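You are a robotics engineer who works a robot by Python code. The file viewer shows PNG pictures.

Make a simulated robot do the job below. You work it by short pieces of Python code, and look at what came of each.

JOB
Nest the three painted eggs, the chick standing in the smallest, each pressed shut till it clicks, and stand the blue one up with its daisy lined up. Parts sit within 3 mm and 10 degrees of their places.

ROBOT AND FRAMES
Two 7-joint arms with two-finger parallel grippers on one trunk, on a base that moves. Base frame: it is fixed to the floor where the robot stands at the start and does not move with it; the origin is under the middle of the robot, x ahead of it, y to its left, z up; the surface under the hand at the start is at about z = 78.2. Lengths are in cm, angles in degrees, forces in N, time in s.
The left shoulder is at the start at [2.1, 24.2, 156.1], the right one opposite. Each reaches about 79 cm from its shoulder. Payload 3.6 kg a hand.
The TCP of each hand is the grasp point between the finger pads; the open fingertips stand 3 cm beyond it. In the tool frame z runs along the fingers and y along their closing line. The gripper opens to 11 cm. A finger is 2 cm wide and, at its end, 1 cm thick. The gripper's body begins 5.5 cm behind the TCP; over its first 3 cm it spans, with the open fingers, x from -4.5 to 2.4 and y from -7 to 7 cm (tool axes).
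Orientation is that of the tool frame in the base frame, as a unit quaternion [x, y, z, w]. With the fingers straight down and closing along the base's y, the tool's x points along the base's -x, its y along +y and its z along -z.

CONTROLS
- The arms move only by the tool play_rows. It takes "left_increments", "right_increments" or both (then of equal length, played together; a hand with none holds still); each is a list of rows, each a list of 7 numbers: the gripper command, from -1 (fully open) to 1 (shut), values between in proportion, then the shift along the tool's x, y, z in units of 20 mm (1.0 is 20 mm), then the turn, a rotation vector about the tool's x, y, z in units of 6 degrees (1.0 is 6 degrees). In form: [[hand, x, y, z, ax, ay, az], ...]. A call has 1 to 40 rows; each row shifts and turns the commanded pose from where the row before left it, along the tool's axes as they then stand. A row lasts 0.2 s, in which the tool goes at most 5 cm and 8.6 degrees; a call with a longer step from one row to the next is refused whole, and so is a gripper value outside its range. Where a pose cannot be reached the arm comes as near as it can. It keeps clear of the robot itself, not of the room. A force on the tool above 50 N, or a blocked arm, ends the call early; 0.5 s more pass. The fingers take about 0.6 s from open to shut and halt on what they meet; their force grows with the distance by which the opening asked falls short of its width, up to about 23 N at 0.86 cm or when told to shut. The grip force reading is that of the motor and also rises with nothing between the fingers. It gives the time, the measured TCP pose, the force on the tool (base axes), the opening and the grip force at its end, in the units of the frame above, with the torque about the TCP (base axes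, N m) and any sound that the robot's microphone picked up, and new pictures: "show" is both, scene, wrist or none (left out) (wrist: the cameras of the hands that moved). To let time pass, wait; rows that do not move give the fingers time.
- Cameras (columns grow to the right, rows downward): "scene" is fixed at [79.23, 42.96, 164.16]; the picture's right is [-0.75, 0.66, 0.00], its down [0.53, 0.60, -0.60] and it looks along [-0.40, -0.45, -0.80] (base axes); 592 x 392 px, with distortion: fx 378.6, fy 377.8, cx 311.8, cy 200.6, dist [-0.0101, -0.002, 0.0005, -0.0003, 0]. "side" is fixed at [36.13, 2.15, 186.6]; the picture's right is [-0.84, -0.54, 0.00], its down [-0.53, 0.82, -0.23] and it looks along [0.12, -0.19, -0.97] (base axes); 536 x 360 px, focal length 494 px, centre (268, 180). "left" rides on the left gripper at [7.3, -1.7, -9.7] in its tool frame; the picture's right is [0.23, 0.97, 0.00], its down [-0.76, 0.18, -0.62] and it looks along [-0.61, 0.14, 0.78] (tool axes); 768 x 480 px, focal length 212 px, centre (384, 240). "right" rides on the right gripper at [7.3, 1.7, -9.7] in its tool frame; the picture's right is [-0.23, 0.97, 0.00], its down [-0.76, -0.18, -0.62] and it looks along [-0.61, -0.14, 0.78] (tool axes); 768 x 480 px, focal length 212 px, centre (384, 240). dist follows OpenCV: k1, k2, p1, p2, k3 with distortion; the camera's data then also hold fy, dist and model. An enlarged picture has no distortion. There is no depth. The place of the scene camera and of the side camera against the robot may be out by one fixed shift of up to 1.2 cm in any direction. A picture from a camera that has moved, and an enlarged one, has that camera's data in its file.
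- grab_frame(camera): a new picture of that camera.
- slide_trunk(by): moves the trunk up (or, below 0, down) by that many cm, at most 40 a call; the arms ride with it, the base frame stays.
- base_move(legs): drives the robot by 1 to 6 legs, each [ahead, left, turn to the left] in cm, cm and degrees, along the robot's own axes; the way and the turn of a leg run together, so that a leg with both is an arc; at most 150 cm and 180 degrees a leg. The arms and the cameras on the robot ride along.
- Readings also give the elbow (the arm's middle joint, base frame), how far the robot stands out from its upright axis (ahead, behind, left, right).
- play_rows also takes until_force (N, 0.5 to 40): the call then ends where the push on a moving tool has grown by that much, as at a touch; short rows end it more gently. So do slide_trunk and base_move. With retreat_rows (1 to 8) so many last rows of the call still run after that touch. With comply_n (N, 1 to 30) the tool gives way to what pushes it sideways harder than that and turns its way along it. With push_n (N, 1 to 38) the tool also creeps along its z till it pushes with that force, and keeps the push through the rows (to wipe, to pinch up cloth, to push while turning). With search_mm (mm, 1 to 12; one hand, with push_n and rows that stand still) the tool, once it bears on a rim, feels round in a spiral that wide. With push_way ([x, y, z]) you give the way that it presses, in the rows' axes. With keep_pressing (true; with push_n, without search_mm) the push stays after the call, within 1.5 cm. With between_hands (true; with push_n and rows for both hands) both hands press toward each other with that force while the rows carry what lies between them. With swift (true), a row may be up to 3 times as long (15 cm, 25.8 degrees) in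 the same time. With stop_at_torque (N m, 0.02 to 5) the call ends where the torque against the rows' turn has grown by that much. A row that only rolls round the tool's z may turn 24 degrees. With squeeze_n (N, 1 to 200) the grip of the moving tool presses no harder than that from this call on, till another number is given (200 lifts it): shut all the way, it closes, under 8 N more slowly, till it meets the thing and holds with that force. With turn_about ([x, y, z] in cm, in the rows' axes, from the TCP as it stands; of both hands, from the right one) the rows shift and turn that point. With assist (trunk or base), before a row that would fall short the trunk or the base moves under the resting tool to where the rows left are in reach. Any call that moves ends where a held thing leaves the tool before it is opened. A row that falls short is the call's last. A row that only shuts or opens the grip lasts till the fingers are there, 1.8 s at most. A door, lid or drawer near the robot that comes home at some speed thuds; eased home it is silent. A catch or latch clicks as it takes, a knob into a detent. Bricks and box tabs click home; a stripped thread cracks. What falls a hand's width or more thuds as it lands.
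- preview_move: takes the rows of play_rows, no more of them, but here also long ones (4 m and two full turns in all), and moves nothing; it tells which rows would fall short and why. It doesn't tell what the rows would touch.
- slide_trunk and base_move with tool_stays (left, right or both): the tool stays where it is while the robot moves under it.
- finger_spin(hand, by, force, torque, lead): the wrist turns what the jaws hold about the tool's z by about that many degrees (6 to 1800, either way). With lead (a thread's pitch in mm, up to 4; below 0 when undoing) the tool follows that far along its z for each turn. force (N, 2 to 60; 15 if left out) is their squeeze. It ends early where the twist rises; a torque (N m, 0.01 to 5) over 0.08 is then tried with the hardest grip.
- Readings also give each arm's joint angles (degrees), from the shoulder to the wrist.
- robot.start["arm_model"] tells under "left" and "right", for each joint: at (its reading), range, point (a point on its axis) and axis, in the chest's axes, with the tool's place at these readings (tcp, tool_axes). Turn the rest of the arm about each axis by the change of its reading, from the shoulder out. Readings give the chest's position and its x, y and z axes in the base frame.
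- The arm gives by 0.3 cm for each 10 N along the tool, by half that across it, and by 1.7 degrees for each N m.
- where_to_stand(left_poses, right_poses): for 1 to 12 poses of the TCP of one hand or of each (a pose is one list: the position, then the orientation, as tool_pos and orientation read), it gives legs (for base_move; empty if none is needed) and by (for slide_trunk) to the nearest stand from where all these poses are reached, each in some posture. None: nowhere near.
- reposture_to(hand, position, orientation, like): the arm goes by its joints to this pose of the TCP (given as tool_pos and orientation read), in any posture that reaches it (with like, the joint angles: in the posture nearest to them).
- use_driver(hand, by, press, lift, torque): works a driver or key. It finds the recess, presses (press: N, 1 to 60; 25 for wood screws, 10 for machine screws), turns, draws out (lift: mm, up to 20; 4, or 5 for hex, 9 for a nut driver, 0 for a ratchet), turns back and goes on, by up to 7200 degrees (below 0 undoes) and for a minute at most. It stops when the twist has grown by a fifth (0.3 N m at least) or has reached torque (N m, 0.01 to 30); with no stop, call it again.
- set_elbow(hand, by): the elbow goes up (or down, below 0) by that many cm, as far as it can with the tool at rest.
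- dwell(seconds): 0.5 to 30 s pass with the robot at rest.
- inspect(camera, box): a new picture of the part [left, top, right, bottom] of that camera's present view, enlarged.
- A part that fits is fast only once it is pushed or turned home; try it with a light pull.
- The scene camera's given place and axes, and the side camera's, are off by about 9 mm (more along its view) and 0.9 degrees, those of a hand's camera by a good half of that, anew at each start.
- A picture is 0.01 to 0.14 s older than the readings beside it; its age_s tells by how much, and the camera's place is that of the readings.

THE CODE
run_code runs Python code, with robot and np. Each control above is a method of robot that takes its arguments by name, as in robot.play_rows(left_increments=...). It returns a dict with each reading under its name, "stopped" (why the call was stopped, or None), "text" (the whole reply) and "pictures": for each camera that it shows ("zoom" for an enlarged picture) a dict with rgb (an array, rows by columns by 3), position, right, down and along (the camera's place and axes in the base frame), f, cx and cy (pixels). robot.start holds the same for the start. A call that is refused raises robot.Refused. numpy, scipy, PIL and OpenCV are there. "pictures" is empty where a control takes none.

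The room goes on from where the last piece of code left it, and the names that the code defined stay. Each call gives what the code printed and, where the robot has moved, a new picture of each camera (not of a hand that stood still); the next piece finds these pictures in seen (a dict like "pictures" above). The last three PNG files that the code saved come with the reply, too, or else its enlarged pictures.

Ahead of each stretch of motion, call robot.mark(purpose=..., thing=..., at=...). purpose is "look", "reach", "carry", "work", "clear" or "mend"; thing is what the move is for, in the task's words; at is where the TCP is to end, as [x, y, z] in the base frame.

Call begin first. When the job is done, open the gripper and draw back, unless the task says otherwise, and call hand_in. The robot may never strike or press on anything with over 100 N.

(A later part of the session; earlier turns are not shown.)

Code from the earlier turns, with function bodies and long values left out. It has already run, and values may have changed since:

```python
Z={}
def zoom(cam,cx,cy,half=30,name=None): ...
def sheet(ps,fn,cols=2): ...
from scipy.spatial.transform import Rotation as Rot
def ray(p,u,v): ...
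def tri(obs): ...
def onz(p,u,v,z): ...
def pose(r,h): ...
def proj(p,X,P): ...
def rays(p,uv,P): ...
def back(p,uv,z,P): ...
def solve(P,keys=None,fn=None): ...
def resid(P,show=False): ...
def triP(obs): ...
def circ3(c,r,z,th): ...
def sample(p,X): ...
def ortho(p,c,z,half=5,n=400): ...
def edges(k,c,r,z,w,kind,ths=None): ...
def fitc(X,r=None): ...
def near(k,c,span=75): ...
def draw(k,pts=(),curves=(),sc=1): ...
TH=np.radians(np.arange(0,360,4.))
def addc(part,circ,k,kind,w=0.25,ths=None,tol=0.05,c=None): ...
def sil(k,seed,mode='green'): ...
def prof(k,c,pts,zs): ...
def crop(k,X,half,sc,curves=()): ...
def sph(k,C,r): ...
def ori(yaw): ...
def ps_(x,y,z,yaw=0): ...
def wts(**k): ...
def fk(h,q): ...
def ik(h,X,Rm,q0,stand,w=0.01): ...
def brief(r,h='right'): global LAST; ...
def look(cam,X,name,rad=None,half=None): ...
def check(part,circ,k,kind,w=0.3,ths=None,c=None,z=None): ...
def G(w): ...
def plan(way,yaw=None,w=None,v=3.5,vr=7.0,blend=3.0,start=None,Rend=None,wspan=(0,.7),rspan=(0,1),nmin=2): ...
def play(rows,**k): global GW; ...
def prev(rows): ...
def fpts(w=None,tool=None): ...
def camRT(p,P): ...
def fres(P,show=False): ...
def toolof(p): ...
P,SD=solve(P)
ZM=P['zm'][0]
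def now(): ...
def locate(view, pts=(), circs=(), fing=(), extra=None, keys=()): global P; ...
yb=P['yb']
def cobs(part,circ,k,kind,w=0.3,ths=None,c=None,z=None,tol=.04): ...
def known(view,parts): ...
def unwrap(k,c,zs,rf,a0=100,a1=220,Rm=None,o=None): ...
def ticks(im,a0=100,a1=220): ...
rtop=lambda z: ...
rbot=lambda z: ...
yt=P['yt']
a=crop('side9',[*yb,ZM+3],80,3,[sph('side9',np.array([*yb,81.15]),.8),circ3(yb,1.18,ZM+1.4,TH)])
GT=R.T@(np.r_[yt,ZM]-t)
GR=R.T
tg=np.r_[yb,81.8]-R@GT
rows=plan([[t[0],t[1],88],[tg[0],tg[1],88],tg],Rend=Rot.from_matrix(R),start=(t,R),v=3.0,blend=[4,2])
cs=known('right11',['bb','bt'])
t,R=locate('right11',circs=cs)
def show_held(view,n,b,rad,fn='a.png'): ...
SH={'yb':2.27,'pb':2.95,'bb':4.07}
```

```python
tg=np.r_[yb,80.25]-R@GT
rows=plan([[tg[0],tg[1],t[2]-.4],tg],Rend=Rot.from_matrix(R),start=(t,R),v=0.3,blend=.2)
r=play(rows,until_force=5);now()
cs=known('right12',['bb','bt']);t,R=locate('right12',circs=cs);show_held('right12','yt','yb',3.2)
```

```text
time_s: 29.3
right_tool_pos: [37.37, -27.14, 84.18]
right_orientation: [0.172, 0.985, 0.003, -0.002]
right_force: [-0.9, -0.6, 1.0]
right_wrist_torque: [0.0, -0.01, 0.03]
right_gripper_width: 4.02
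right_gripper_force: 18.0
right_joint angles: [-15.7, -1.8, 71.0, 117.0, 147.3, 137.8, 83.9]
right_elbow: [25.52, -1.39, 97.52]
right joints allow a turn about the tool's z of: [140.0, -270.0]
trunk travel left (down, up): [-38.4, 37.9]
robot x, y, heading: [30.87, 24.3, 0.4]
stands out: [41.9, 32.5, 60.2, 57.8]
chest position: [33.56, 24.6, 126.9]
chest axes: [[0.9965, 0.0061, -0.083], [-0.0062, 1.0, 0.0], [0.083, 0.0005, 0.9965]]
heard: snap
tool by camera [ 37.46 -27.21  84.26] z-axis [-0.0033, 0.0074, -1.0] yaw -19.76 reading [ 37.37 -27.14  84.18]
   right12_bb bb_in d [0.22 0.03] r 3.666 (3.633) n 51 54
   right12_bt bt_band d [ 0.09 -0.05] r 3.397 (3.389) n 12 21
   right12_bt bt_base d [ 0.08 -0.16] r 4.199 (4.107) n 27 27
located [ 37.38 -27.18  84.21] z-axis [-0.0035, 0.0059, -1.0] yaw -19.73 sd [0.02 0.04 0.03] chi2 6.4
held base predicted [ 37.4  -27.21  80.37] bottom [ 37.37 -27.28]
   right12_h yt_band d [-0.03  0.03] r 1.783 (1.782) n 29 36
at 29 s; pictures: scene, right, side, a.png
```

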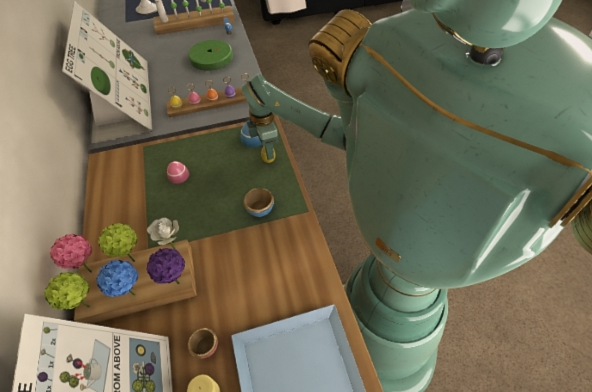

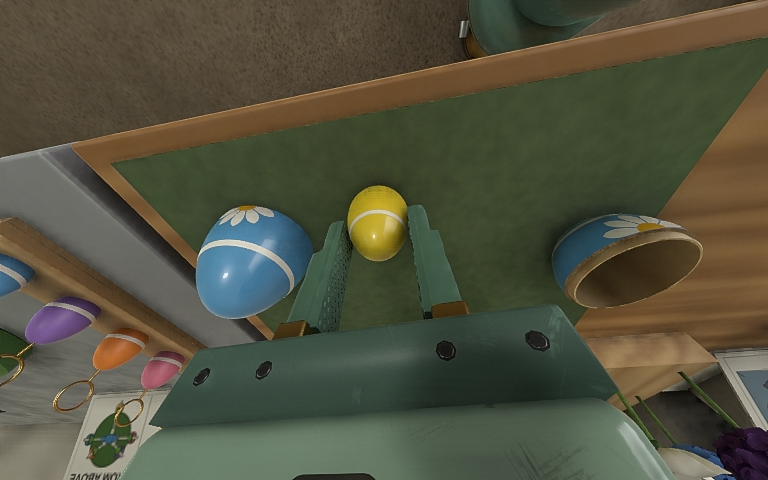

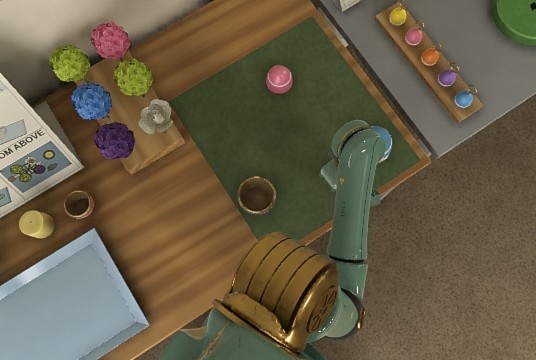

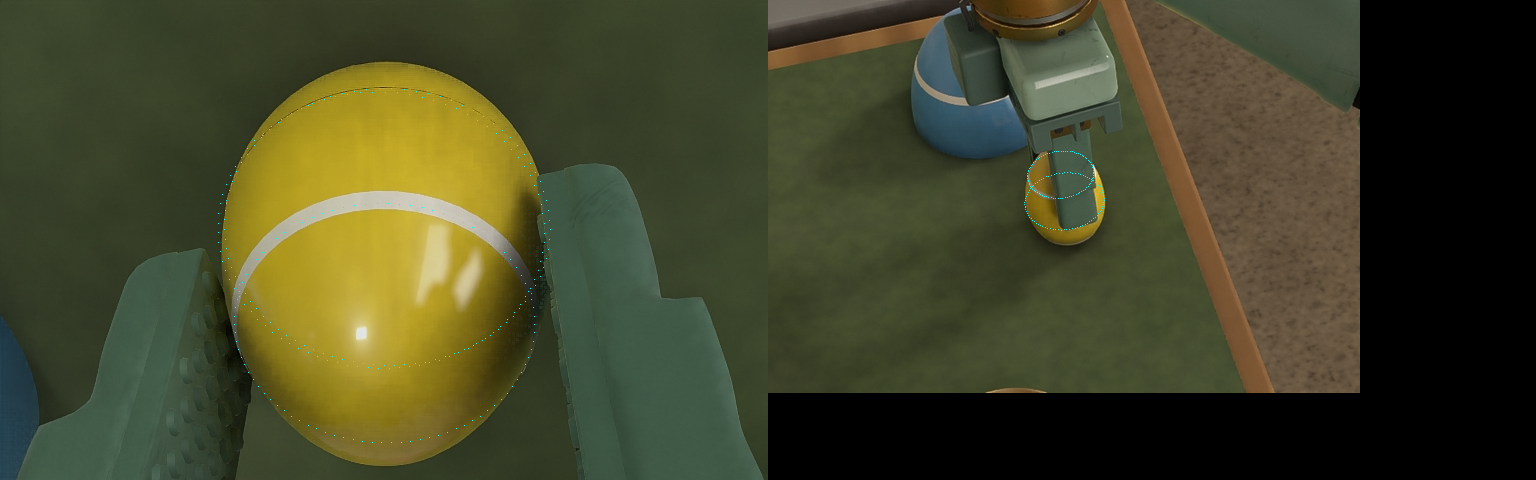

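```python
robot.mark(purpose='work',thing='yellow egg',at=[float(t[0]),float(t[1]),float(t[2]+2)])
r=play(plan([t+[0,0,2]],start=(t,R),v=0.9));now()
cs=known('right13',['bb','bt']);t,R=locate('right13',circs=cs);show_held('right13','yt','yb',3.2)
pb=P['pb']
Rn=Rot.from_euler('z',25,degrees=True)*Rot.from_matrix(GR.T)
tg=np.r_[pb,80.7]-Rn.apply(GT)
prev(plan([[t[0]+1,t[1]+1,91.5],[67,6.5,91.5],[tg[0],tg[1],91],tg],Rend=Rn,start=(t,R),v=3.2,blend=[3,10,3]))
```

```text
time_s: 30.6
right_tool_pos: [37.48, -27.11, 86.16]
right_orientation: [0.172, 0.985, 0.003, -0.002]
right_force: [0.1, 0.6, -0.2]
right_wrist_torque: [-0.01, -0.02, -0.02]
right_gripper_width: 4.02
right_gripper_force: 17.7
right_joint angles: [-18.3, 0.1, 70.0, 119.8, 146.8, 143.2, 83.6]
right_elbow: [24.14, -2.25, 97.98]
right joints allow a turn about the tool's z of: [140.0, -270.0]
trunk travel left (down, up): [-38.4, 37.9]
robot x, y, heading: [30.87, 24.3, 0.4]
stands out: [41.8, 32.5, 60.2, 57.8]
chest position: [33.55, 24.59, 126.9]
chest axes: [[0.9965, 0.0061, -0.083], [-0.0062, 1.0, 0.0], [0.083, 0.0005, 0.9966]]
tool by camera [ 37.55 -27.16  86.12] z-axis [-0.0038, 0.0082, -1.0] yaw -19.73 reading [ 37.48 -27.11  86.16]
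   right13_bb bb_in d [0.17 0.03] r 3.646 (3.633) n 47 51
   right13_bt bt_band d [ 0.14 -0.04] r 3.431 (3.389) n 17 28
   right13_bt bt_base d [ 0.12 -0.09] r 4.192 (4.107) n 26 26
located [ 37.44 -27.17  86.11] z-axis [-0.0038, 0.0069, -1.0] yaw -19.73 sd [0.03 0.05 0.03] chi2 5.7
held base predicted [ 37.45 -27.19  82.27] bottom [ 37.37 -27.28]
   right13_h yt_band d [-0.04  0.03] r 1.778 (1.782) n 28 36
31 every row is in reach
at 31 s; pictures: scene, right, side, a.png
```

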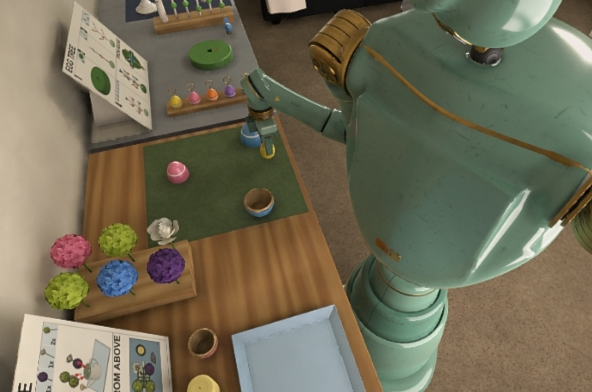

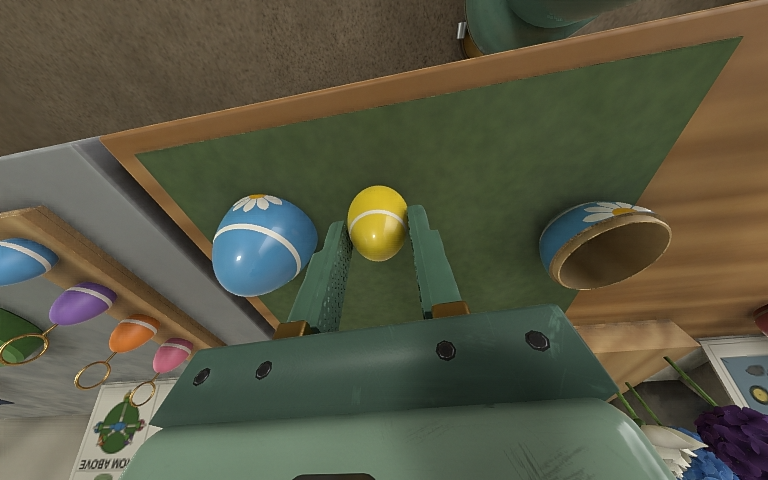

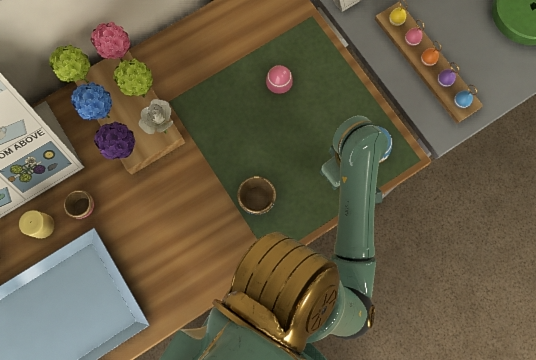

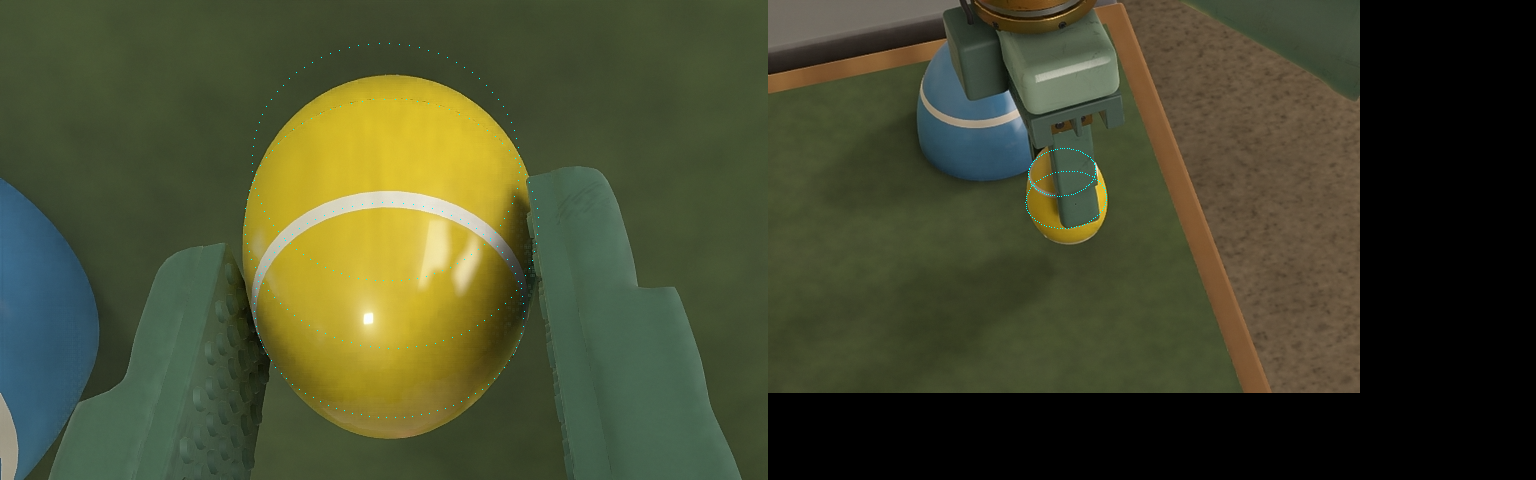

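```python
tg=np.r_[pb,84.5]-Rn.apply(GT)
rows=plan([[t[0]+1,t[1]+1,91.5],[67,6.5,91.5],[tg[0],tg[1],91],tg],Rend=Rn,start=(t,R),v=3.2,blend=[3,10,4])
robot.mark(purpose='carry',thing='yellow egg',at=[float(tg[0]),float(tg[1]),84.6])
r=play(rows);now()
cs=known('right14',['pb']);look('right',P['t1'],'right14_t1');t,R=locate('right14',circs=cs);show_held('right14','yt','pb',3.8)
print(proj(Z['right14_t1'],P['t1'],P));sheet([draw('right14_t1',pts=proj(Z['right14_t1'],P['t1'],P)),draw('right14_pb',pts=cs[0][4])],'b.png')
```

```text
time_s: 36.8
right_tool_pos: [82.48, 8.22, 88.38]
right_orientation: [-0.043, 0.999, 0.002, -0.001]
right_force: [-0.3, -0.1, -0.4]
right_wrist_torque: [-0.02, -0.01, -0.03]
right_gripper_width: 4.02
right_gripper_force: 17.4
right_joint angles: [37.4, 0.3, -14.8, 74.7, 138.4, 135.1, 139.9]
right_elbow: [54.89, 1.18, 102.18]
right joints allow a turn about the tool's z of: [40.0, -330.0]
trunk travel left (down, up): [-38.4, 37.9]
robot x, y, heading: [30.87, 24.3, 0.4]
stands out: [57.6, 32.5, 60.3, 29.9]
chest position: [33.58, 24.62, 126.89]
chest axes: [[0.9965, 0.0061, -0.0832], [-0.0061, 1.0, -0.0002], [0.0832, 0.0007, 0.9965]]
tool by camera [82.59  8.18 88.28] z-axis [-0.0026, 0.0046, -1.0] yaw 4.96 reading [82.48  8.22 88.38]
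   right14_pb pb_in d [ 0.01 -0.03] r 2.618 (2.633) n 24 30
located [82.55  8.22 88.34] z-axis [-0.0024, 0.0044, -1.0] yaw 4.95 sd [0.04 0.04 0.08] chi2 1.1
held base predicted [82.59  8.21 84.5 ] bottom [82.36  8.4 ]
   right14_h yt_band d [-0.05  0.01] r 1.775 (1.782) n 26 36
[[384.9  247.09]]
at 37 s; pictures: scene, right, side, a.png, b.png
```

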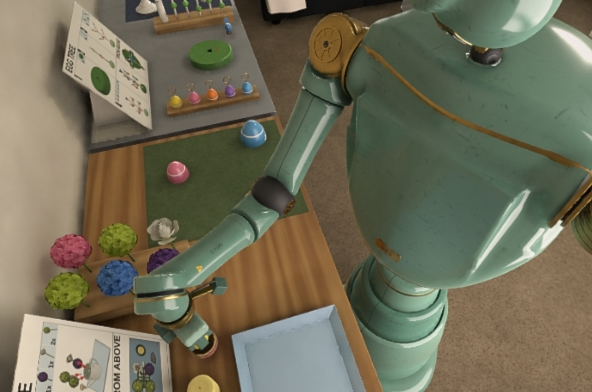

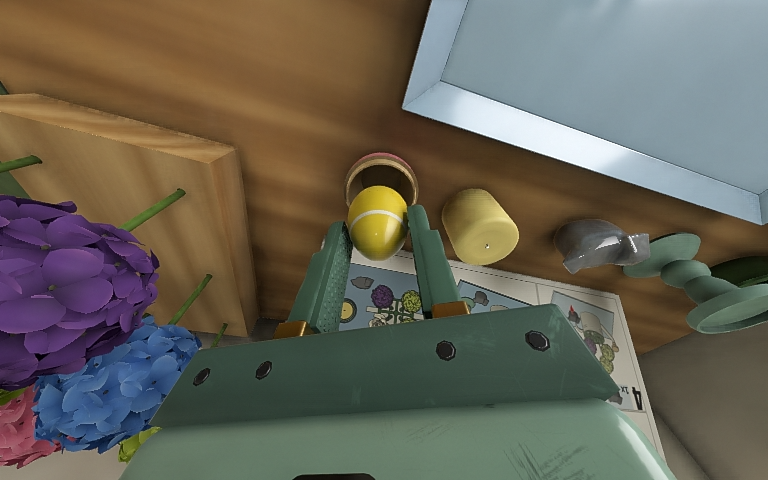

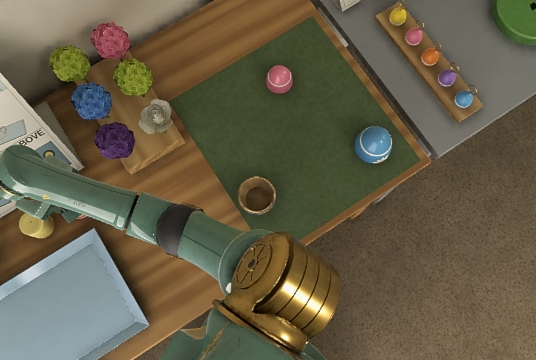

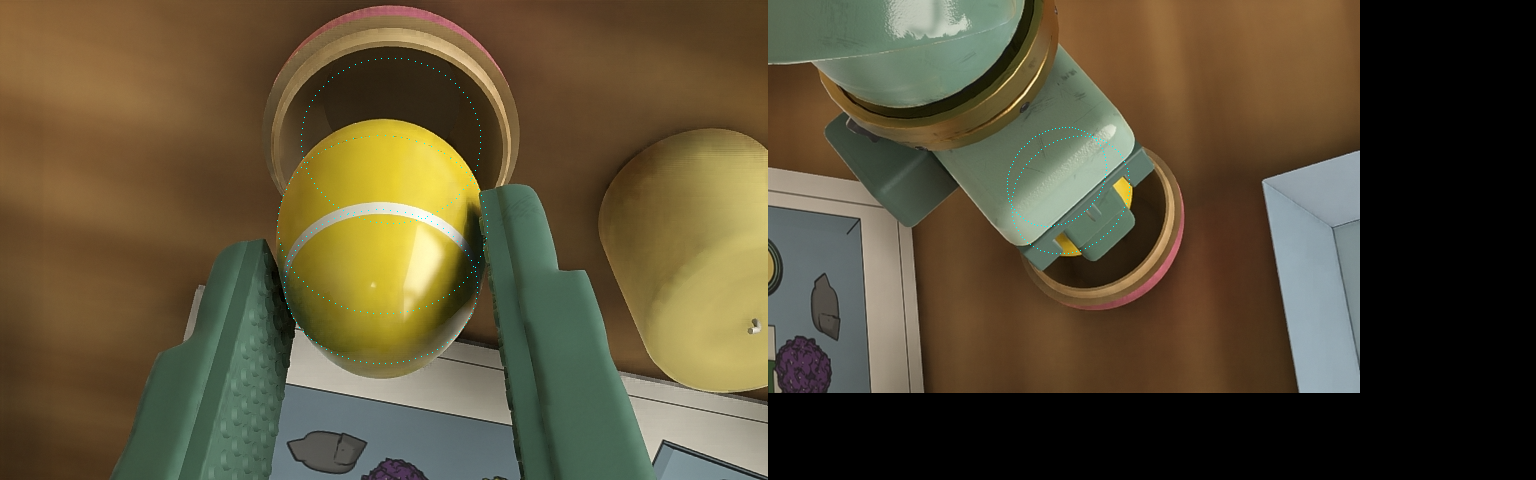

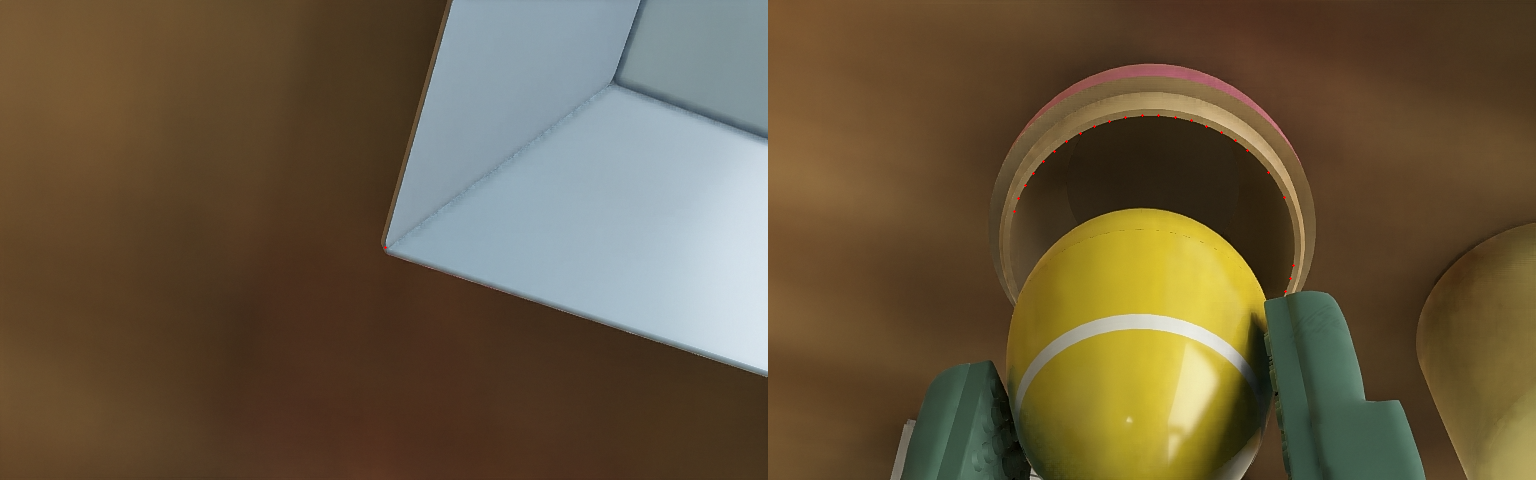

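```python
GT=GT+R.T@[-.04,.02,0]
tg=np.r_[pb,80.78]-R@GT
rows=plan([[tg[0],tg[1],t[2]-1.2],tg],start=(t,R),v=0.8,blend=.5)
r=play(rows,until_force=3.5);now()
look('right',P['t1'],'right15_t1')
cs=known('right15',['pb']);t,R=locate('right15',circs=cs);show_held('right15','yt','pb',3.4)
print(proj(Z['right15_t1'],P['t1'],P));sheet([draw('right15_t1',pts=proj(Z['right15_t1'],P['t1'],P)),draw('right15_pb',pts=cs[0][4])],'b.png')
```

```text
time_s: 38.8
right_tool_pos: [82.18, 8.5, 84.65]
right_orientation: [-0.043, 0.999, 0.002, 0.0]
right_force: [0.1, -0.1, 1.4]
right_wrist_torque: [-0.02, 0.01, 0.0]
right_gripper_width: 4.02
right_gripper_force: 18.0
right_joint angles: [35.0, -4.7, -8.0, 69.8, 136.5, 124.9, 141.0]
right_elbow: [53.87, 3.37, 101.36]
right joints allow a turn about the tool's z of: [40.0, -330.0]
trunk travel left (down, up): [-38.4, 37.9]
robot x, y, heading: [30.87, 24.3, 0.4]
stands out: [57.4, 32.5, 60.3, 29.9]
chest position: [33.77, 24.65, 127.0]
chest axes: [[0.9965, 0.0061, -0.0836], [-0.0062, 1.0, -0.0002], [0.0836, 0.0007, 0.9965]]
tool by camera [82.33  8.4  84.64] z-axis [-0.003, 0.0072, -1.0] yaw 4.84 reading [82.18  8.5  84.65]
   right15_pb pb_in d [-0.01 -0.06] r 2.642 (2.633) n 21 26
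located [82.34  8.46 84.63] z-axis [-0.0021, 0.0061, -1.0] yaw 4.88 sd [0.04 0.04 0.06] chi2 3.8
held base predicted [82.34  8.48 80.79] bottom [82.36  8.4 ]
   right15_h yt_band d [-0.02 -0.01] r 1.767 (1.782) n 32 36
[[381.84 240.87]]
at 39 s; pictures: scene, right, side, a.png, b.png
```

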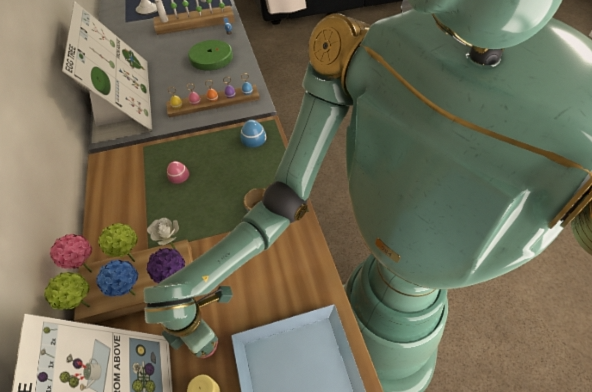

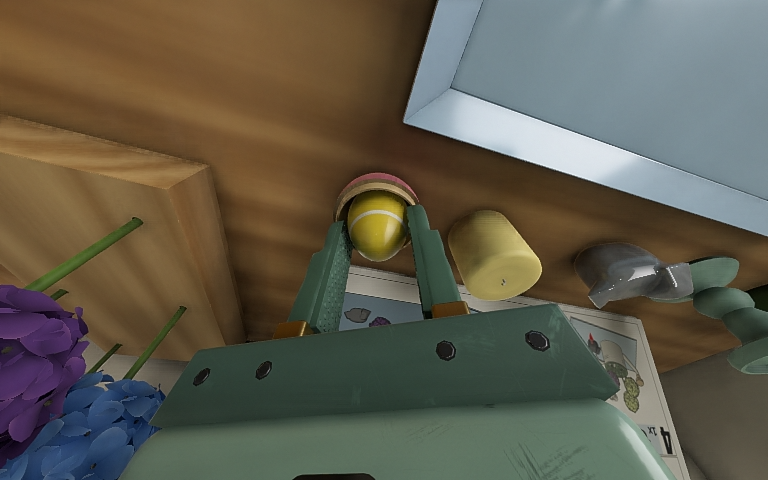

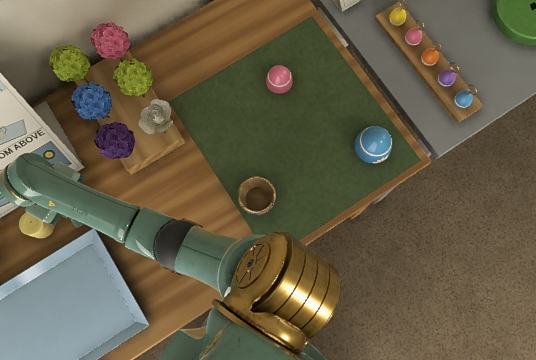

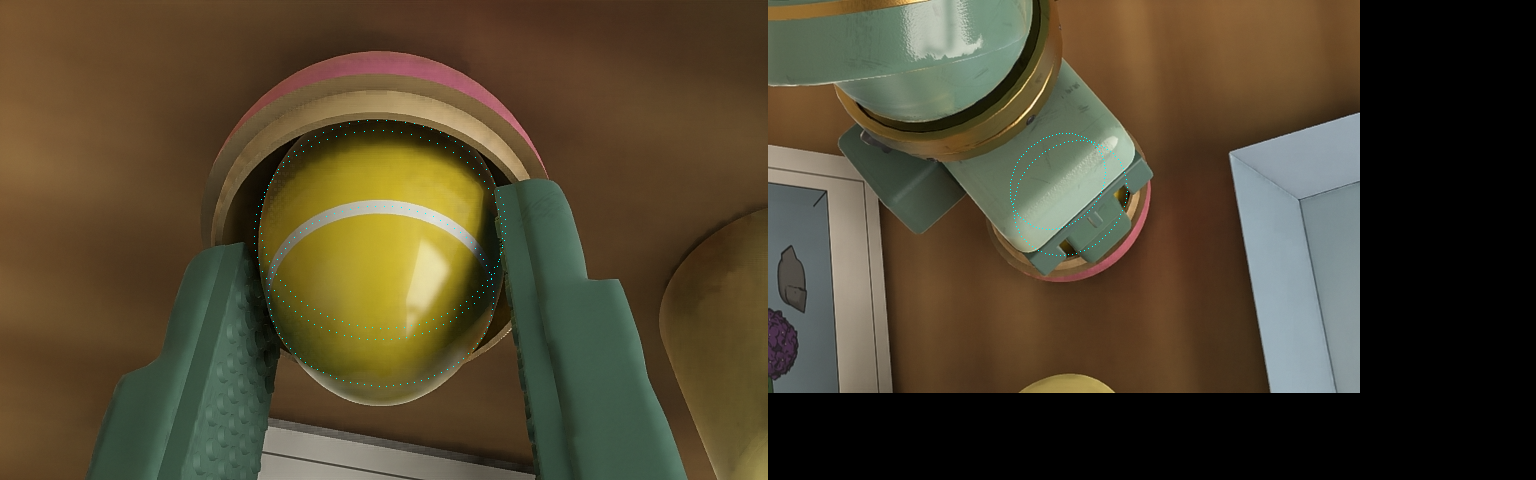

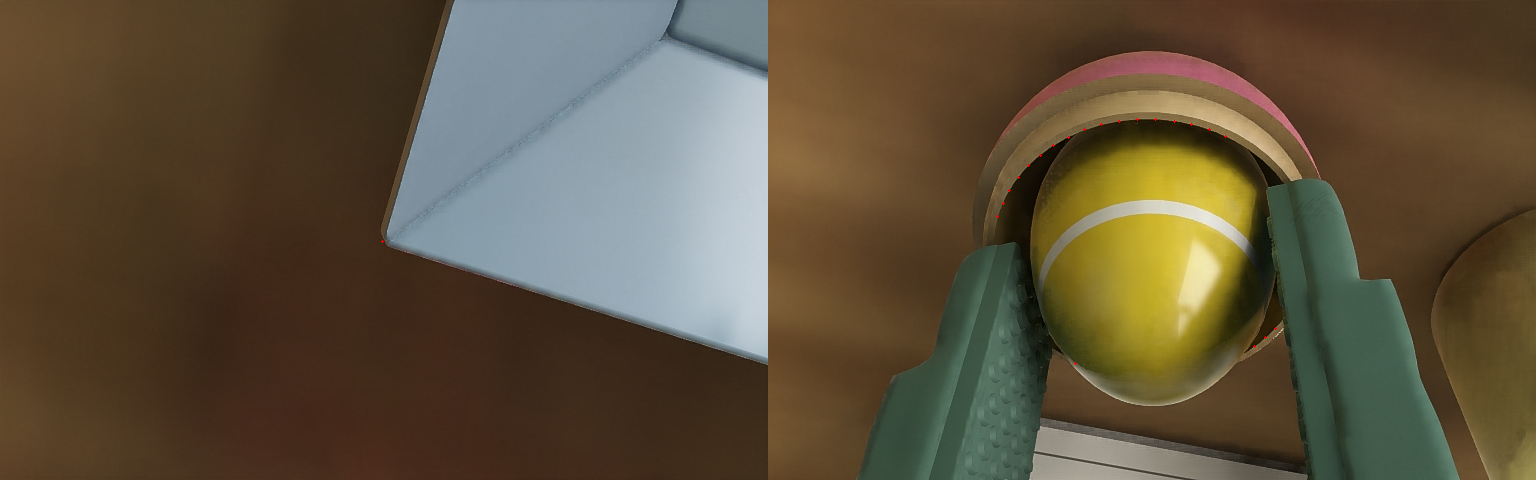

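```python
robot.mark(purpose='clear',thing='yellow egg',at=[float(x) for x in t])
r=play([[G(4.9),0,0,0,0,0,0]]*2);now()
cs=known('right16',['pb']);t,R=locate('right16',circs=cs);show_held('right16','yt','pb',3.4)
pt=P['pt'];tgp=[float(pt[0]),float(pt[1]),82.15]
rows=plan([[t[0],t[1],91],[66,6,91],[59,-14,90],[*pt,89],tgp],yaw=-20,w=8.0,start=(t,R),v=4.5,blend=[3,8,10,3],wspan=(.15,1));prev(rows)
```

```text
time_s: 39.5
right_tool_pos: [82.2, 8.52, 84.64]
right_orientation: [-0.043, 0.999, 0.0, -0.004]
right_force: [0.9, -0.9, 1.1]
right_mean force: [-0.19, -0.06, 1.28]
right_wrist_torque: [-0.04, -0.01, 0.02]
right_gripper_width: 4.94
right_gripper_force: 0.1
right_joint angles: [35.3, -4.8, -8.2, 69.1, 136.3, 125.0, 141.1]
right_elbow: [53.93, 3.67, 101.53]
right joints allow a turn about the tool's z of: [40.0, -330.0]
trunk travel left (down, up): [-38.4, 37.9]
robot x, y, heading: [30.87, 24.3, 0.4]
stands out: [57.5, 32.5, 60.3, 29.9]
chest position: [33.74, 24.65, 127.0]
chest axes: [[0.9965, 0.0061, -0.0834], [-0.0061, 1.0, -0.0002], [0.0834, 0.0007, 0.9965]]
tool by camera [82.46  8.37 84.74] z-axis [-0.0089, -0.0015, -1.0] yaw 4.91 reading [82.2   8.52 84.64]
   right16_pb pb_in d [ 0.19 -0.31] r 2.655 (2.633) n 29 32
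located [82.32  8.66 84.66] z-axis [-0.0086, -0.0009, -1.0] yaw 4.92 sd [0.04 0.04 0.06] chi2 10.2
held base predicted [82.3   8.65 80.82] bottom [82.36  8.4 ]
   right16_h yt_band d [-0.05 -0.06] r 1.752 (1.782) n 34 36
24 every row is in reach
at 40 s; pictures: scene, right, side, a.png
```

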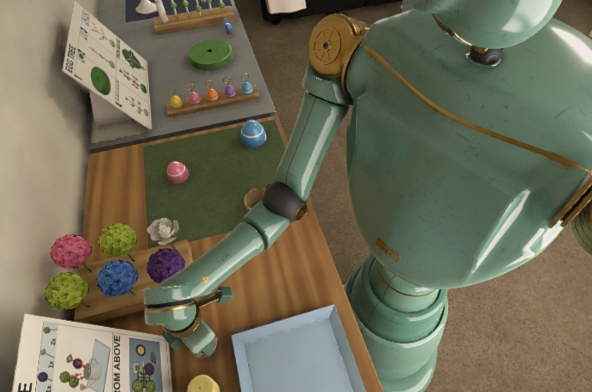

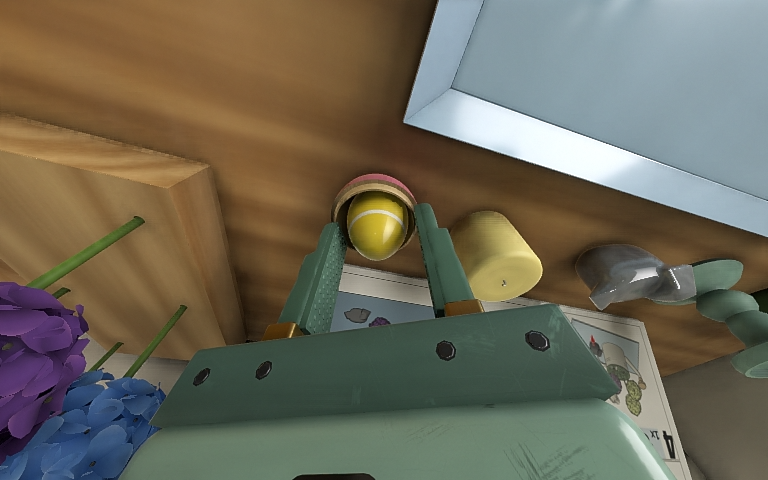

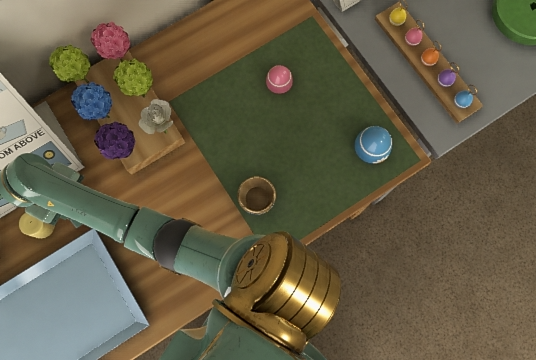

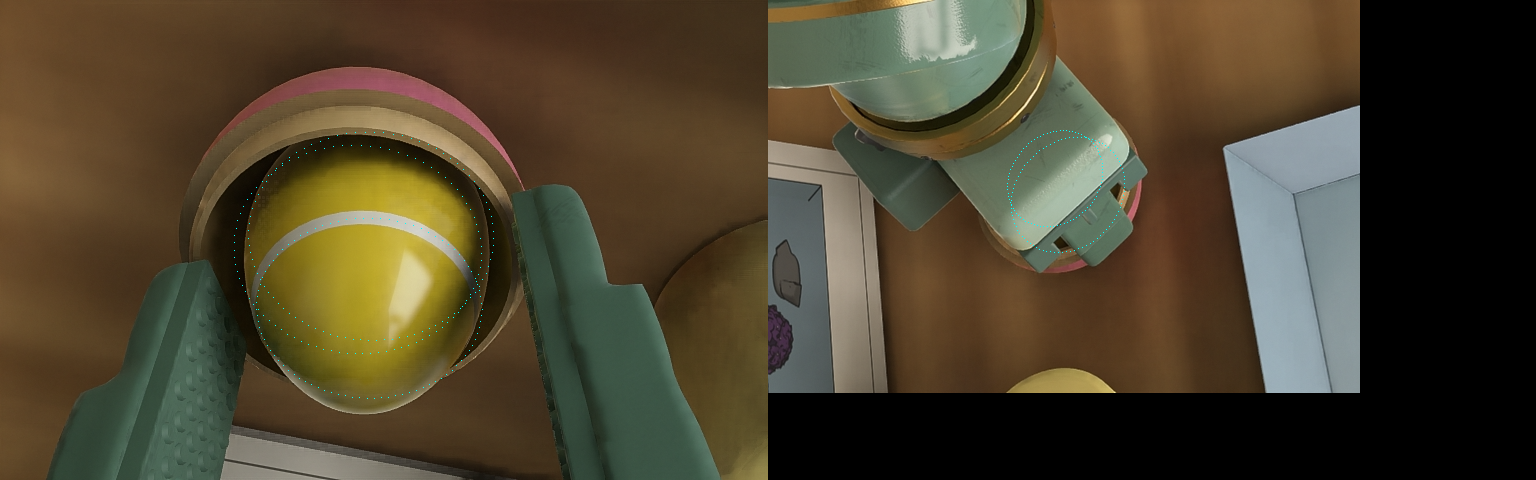

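```python
t=np.array([82.33,8.47,84.66])
tgp=[float(pt[0]),float(pt[1]),82.42]
rows=plan([[t[0],t[1],91],[66,6,91],[59,-14,90],[*pt,89],tgp],yaw=-20,w=8.0,start=(t,R),v=4.5,blend=[3,8,10,2.5],wspan=(.15,1));prev(rows)
robot.mark(purpose='reach',thing='top of the pink egg',at=tgp)
r=play(rows);now()
cs=known('right17',['pt']);t,R=locate('right17',circs=cs)
print('pt in tool',R.T@(np.r_[pt,ZM]-t))
ims=[]
for cam in('side','scene'):
    k=cam+'17';look(cam,[*pb,ZM+3],k);x=check('pb','pb_in',k,'up');y=check('yt','yt_band',k,'white',.45,near(k,pb,80),c=pb,z=80.67+2.06)
    ims.append(crop(k,[*pb,ZM+3],120,2))
sheet([draw('right17_pt',pts=np.r_[cs[0][4],cs[1][4]])]+ims,'a.png')
```

```text
24 every row is in reach
time_s: 44.7
right_tool_pos: [61.9, -40.23, 82.25]
right_orientation: [0.171, 0.985, 0.003, 0.001]
right_force: [0.2, 0.3, 0.6]
right_wrist_torque: [0.01, -0.03, -0.02]
right_gripper_width: 8.03
right_gripper_force: 0.1
right_joint angles: [24.4, 27.3, 53.9, 60.6, 141.4, 114.9, 103.4]
right_elbow: [46.33, -16.09, 102.34]
right joints allow a turn about the tool's z of: [80.0, -290.0]
trunk travel left (down, up): [-38.4, 37.9]
robot x, y, heading: [30.87, 24.3, 0.4]
stands out: [41.9, 32.5, 60.2, 71.2]
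chest position: [33.75, 24.62, 126.97]
chest axes: [[0.9965, 0.0062, -0.0837], [-0.0062, 1.0, 0.0], [0.0837, 0.0005, 0.9965]]
tool by camera [ 61.97 -40.42  82.15] z-axis [0.0042, 0.0071, -1.0] yaw -19.51 reading [ 61.9  -40.23  82.25]
   right17_pt pt_band d [ 0.13 -0.  ] r 2.559 (2.568) n 31 31
   right17_pt pt_base d [ 0.17 -0.01] r 3.132 (3.123) n 28 28
located [ 61.81 -40.4   82.19] z-axis [0.0035, 0.0066, -1.0] yaw -19.58 sd [0.04 0.04 0.07] chi2 6.0
pt in tool [0.25 0.08 4.04]
side17 pb_in centre [82.4   8.19] d [ 0.04 -0.21] r 2.631 (2.633) n 60 60
side17 yt_band centre [82.41  8.37] d [ 0.05 -0.03] r 1.789 (1.782) n 41 41
side17 origin 149 60 scale 2
scene17 pb_in centre [82.4   8.18] d [ 0.03 -0.22] r 2.634 (2.633) n 60 60
scene17 yt_band centre [82.41  8.37] d [ 0.05 -0.03] r 1.787 (1.782) n 41 41
scene17 origin 178 73 scale 2
at 45 s; pictures: scene, right, side, a.png
```

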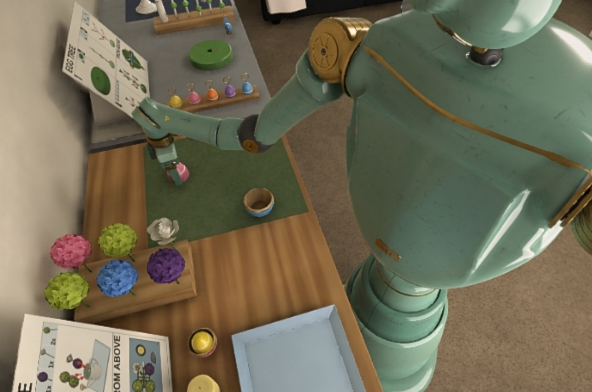

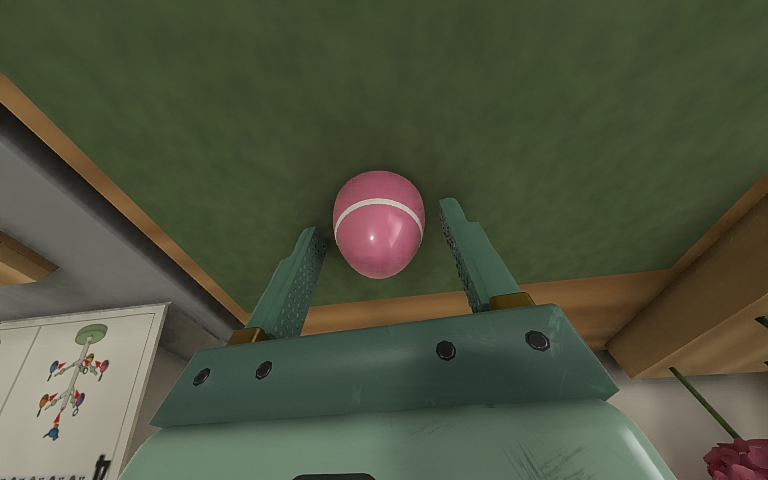

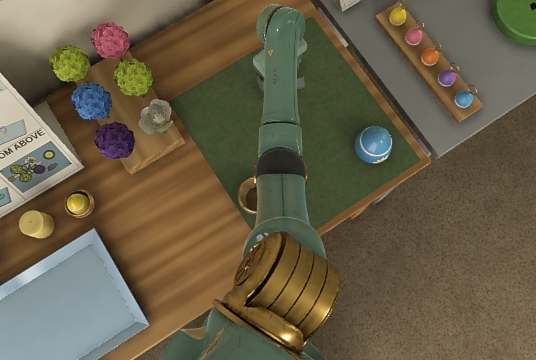

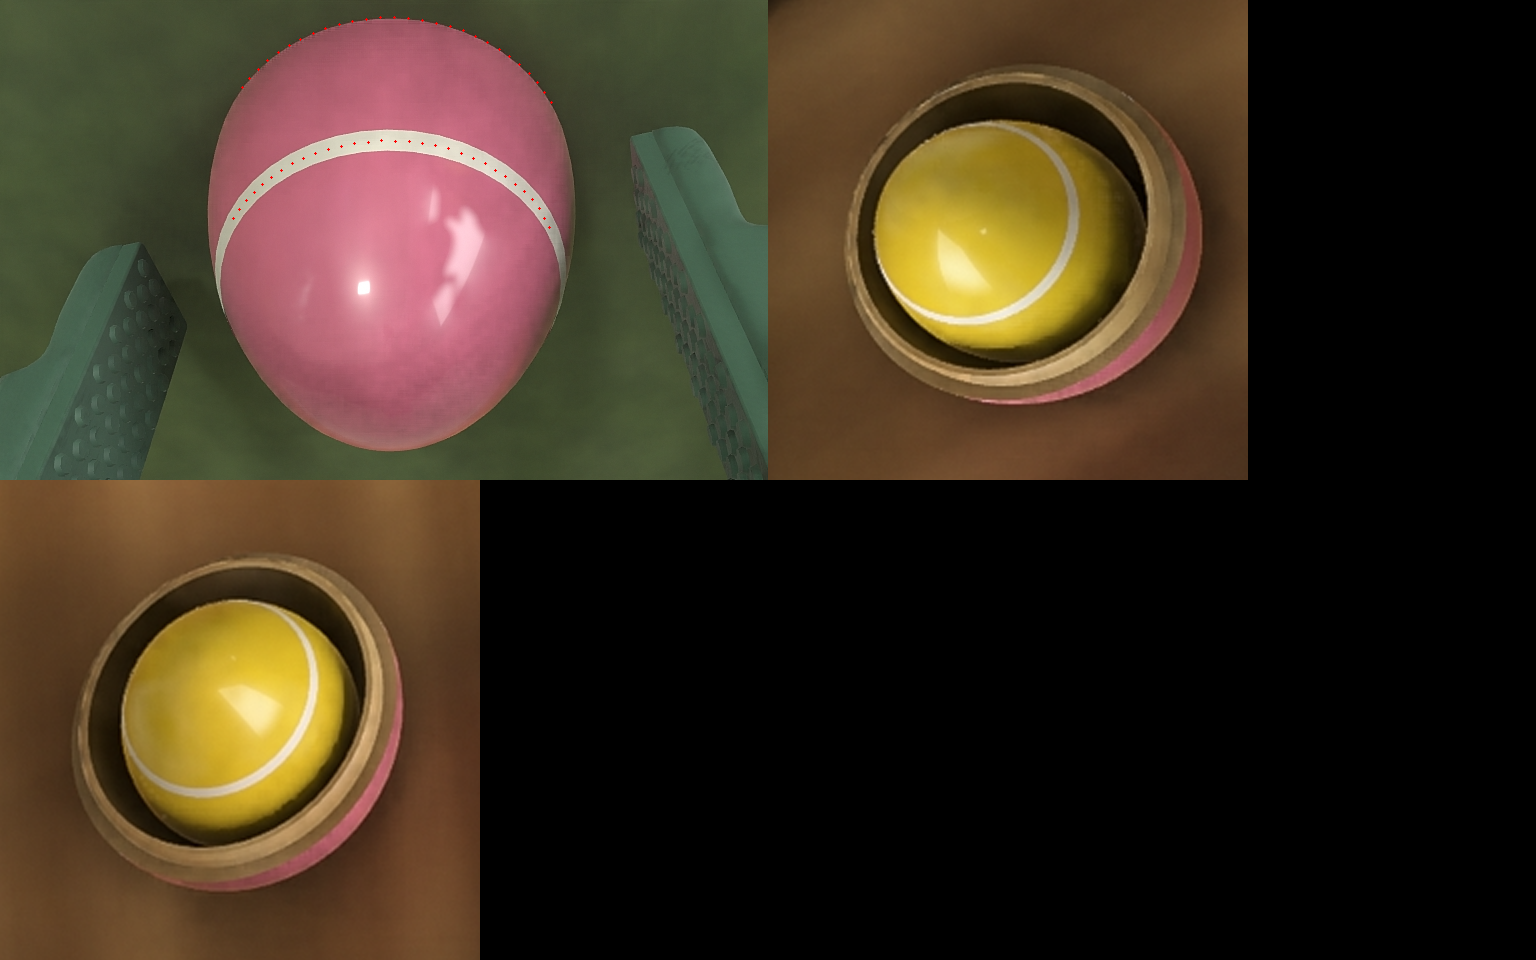

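```python
P['pb']=np.array([82.40,8.185]);pb=P['pb']
r=play([[G(7.),.12,.04,-.11,0,0,0],[G(6.6),.005,0,-.005,0,0,0]]+[[1,0,0,0,0,0,0]]*3,squeeze_n=20);now()
cs=known('right18',['pt']);t,R=locate('right18',circs=cs)
GT=R.T@(np.r_[pt,ZM]-t);GR=R.T;print('base in tool',GT)
sheet([draw('right18_pt',pts=np.r_[cs[0][4],cs[1][4]])],'a.png',1)
```

```text
time_s: 46.2
right_tool_pos: [61.58, -40.17, 82.48]
right_orientation: [0.171, 0.985, 0.003, 0.001]
right_force: [-0.7, 0.5, 0.4]
right_mean force: [-0.18, -0.12, 0.86]
right_wrist_torque: [-0.01, -0.02, 0.0]
right_gripper_width: 5.8
right_gripper_force: 17.5
right_joint angles: [23.5, 26.9, 53.8, 62.4, 141.2, 116.5, 102.9]
right_elbow: [46.11, -15.74, 101.99]
right joints allow a turn about the tool's z of: [80.0, -290.0]
trunk travel left (down, up): [-38.4, 37.9]
robot x, y, heading: [30.86, 24.3, 0.3]
stands out: [41.9, 32.5, 60.2, 71.0]
chest position: [33.74, 24.63, 126.97]
chest axes: [[0.9965, 0.006, -0.0836], [-0.0061, 1.0, 0.0], [0.0836, 0.0005, 0.9965]]
tool by camera [ 61.64 -40.17  82.38] z-axis [0.0039, 0.0067, -1.0] yaw -19.69 reading [ 61.58 -40.17  82.48]
   right18_pt pt_band d [0.   0.07] r 2.547 (2.568) n 29 31
   right18_pt pt_base d [0.04 0.05] r 3.120 (3.123) n 18 18
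located [ 61.59 -40.21  82.45] z-axis [0.0033, 0.0063, -1.0] yaw -19.69 sd [0.04 0.04 0.06] chi2 1.2
base in tool [-0.02 -0.03  4.29]
at 46 s; pictures: scene, right, side, a.png
```

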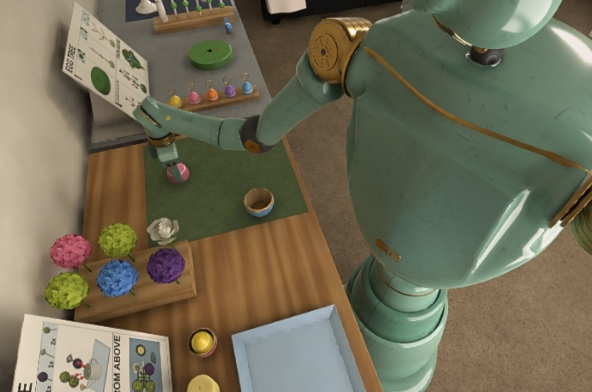

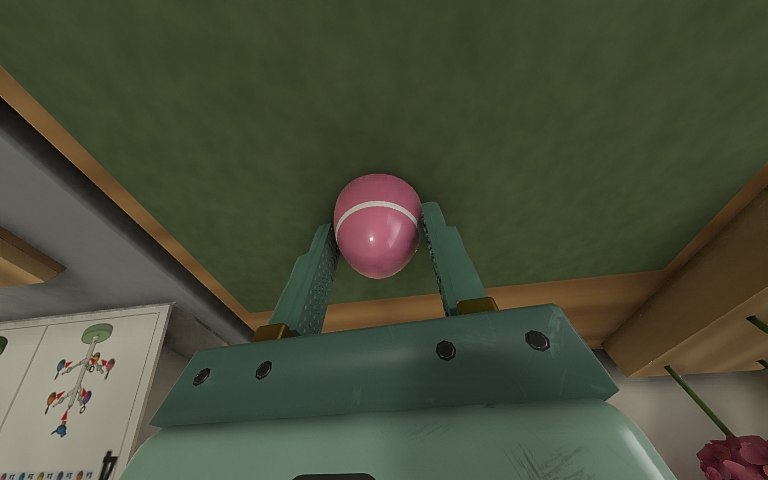

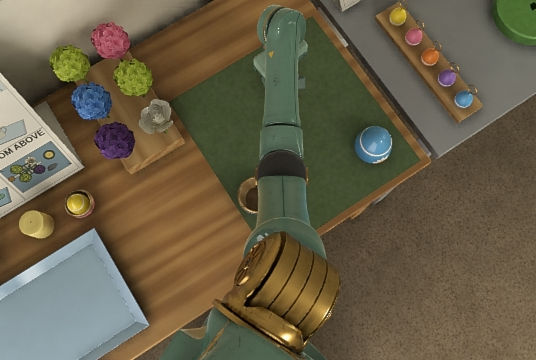

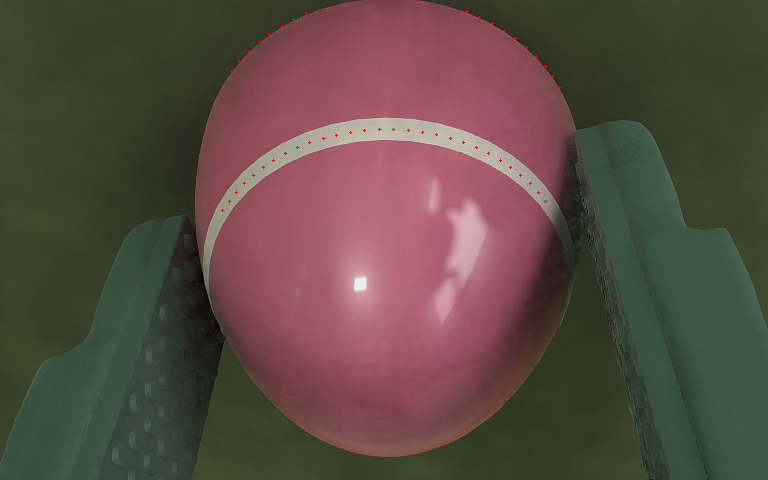

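```python
Rn=Rot.from_euler('z',25,degrees=True)*Rot.from_matrix(GR.T)
tg=np.r_[pb,83.0]-Rn.apply(GT)
rows=plan([[t[0],t[1],88],[59,-14,90.5],[66,6,91.5],[tg[0],tg[1],91.5],tg],Rend=Rn,start=(t,R),v=4.2,blend=[3,10,8,2]);prev(rows)
robot.mark(purpose='carry',thing='top of the pink egg',at=[float(x) for x in tg])
r=play(rows);now()
look('right',P['t1'],'right19_t1')
cs=known('right19',['pb']);t,R=locate('right19',circs=[]);SH['pb']=2.92;show_held('right19','pt','pb',4.0)
print(proj(Z['right19_t1'],P['t1'],P));sheet([draw('right19_t1',pts=proj(Z['right19_t1'],P['t1'],P)),draw('right19_pb',pts=cs[0][4])],'b.png')
```

```text
24 every row is in reach
time_s: 51.3
right_tool_pos: [82.37, 8.16, 87.24]
right_orientation: [-0.044, 0.999, -0.001, 0.002]
right_force: [-0.1, 0.2, -0.8]
right_wrist_torque: [-0.03, 0.0, -0.02]
right_gripper_width: 5.8
right_gripper_force: 17.7
right_joint angles: [36.1, -1.9, -12.1, 73.7, 136.4, 132.0, 139.5]
right_elbow: [54.45, 2.01, 102.01]
right joints allow a turn about the tool's z of: [40.0, -330.0]
trunk travel left (down, up): [-38.4, 37.9]
robot x, y, heading: [30.87, 24.3, 0.4]
stands out: [57.4, 32.5, 60.2, 29.9]
chest position: [33.75, 24.64, 127.04]
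chest axes: [[0.9965, 0.0061, -0.0833], [-0.0062, 1.0, -0.0001], [0.0833, 0.0006, 0.9965]]
tool by camera [82.26  8.23 87.19] z-axis [0.002, -0.0018, -1.0] yaw 5.07 reading [82.37  8.16 87.24]
   right19_pb pb_in d [-0.32  0.05] r 2.580 (2.633) n 15 17
located [82.32  8.2  87.21] z-axis [0.0027, -0.0018, -1.0] yaw 5.06 sd [0.09 0.09 0.09] chi2 0.9
held base predicted [82.35  8.16 82.92] bottom [82.4   8.19]
   right19_h pt_band d [-0.01  0.03] r 2.568 (2.568) n 31 36
[[389.72 233.58]]
at 51 s; pictures: scene, right, side, a.png, b.png
```

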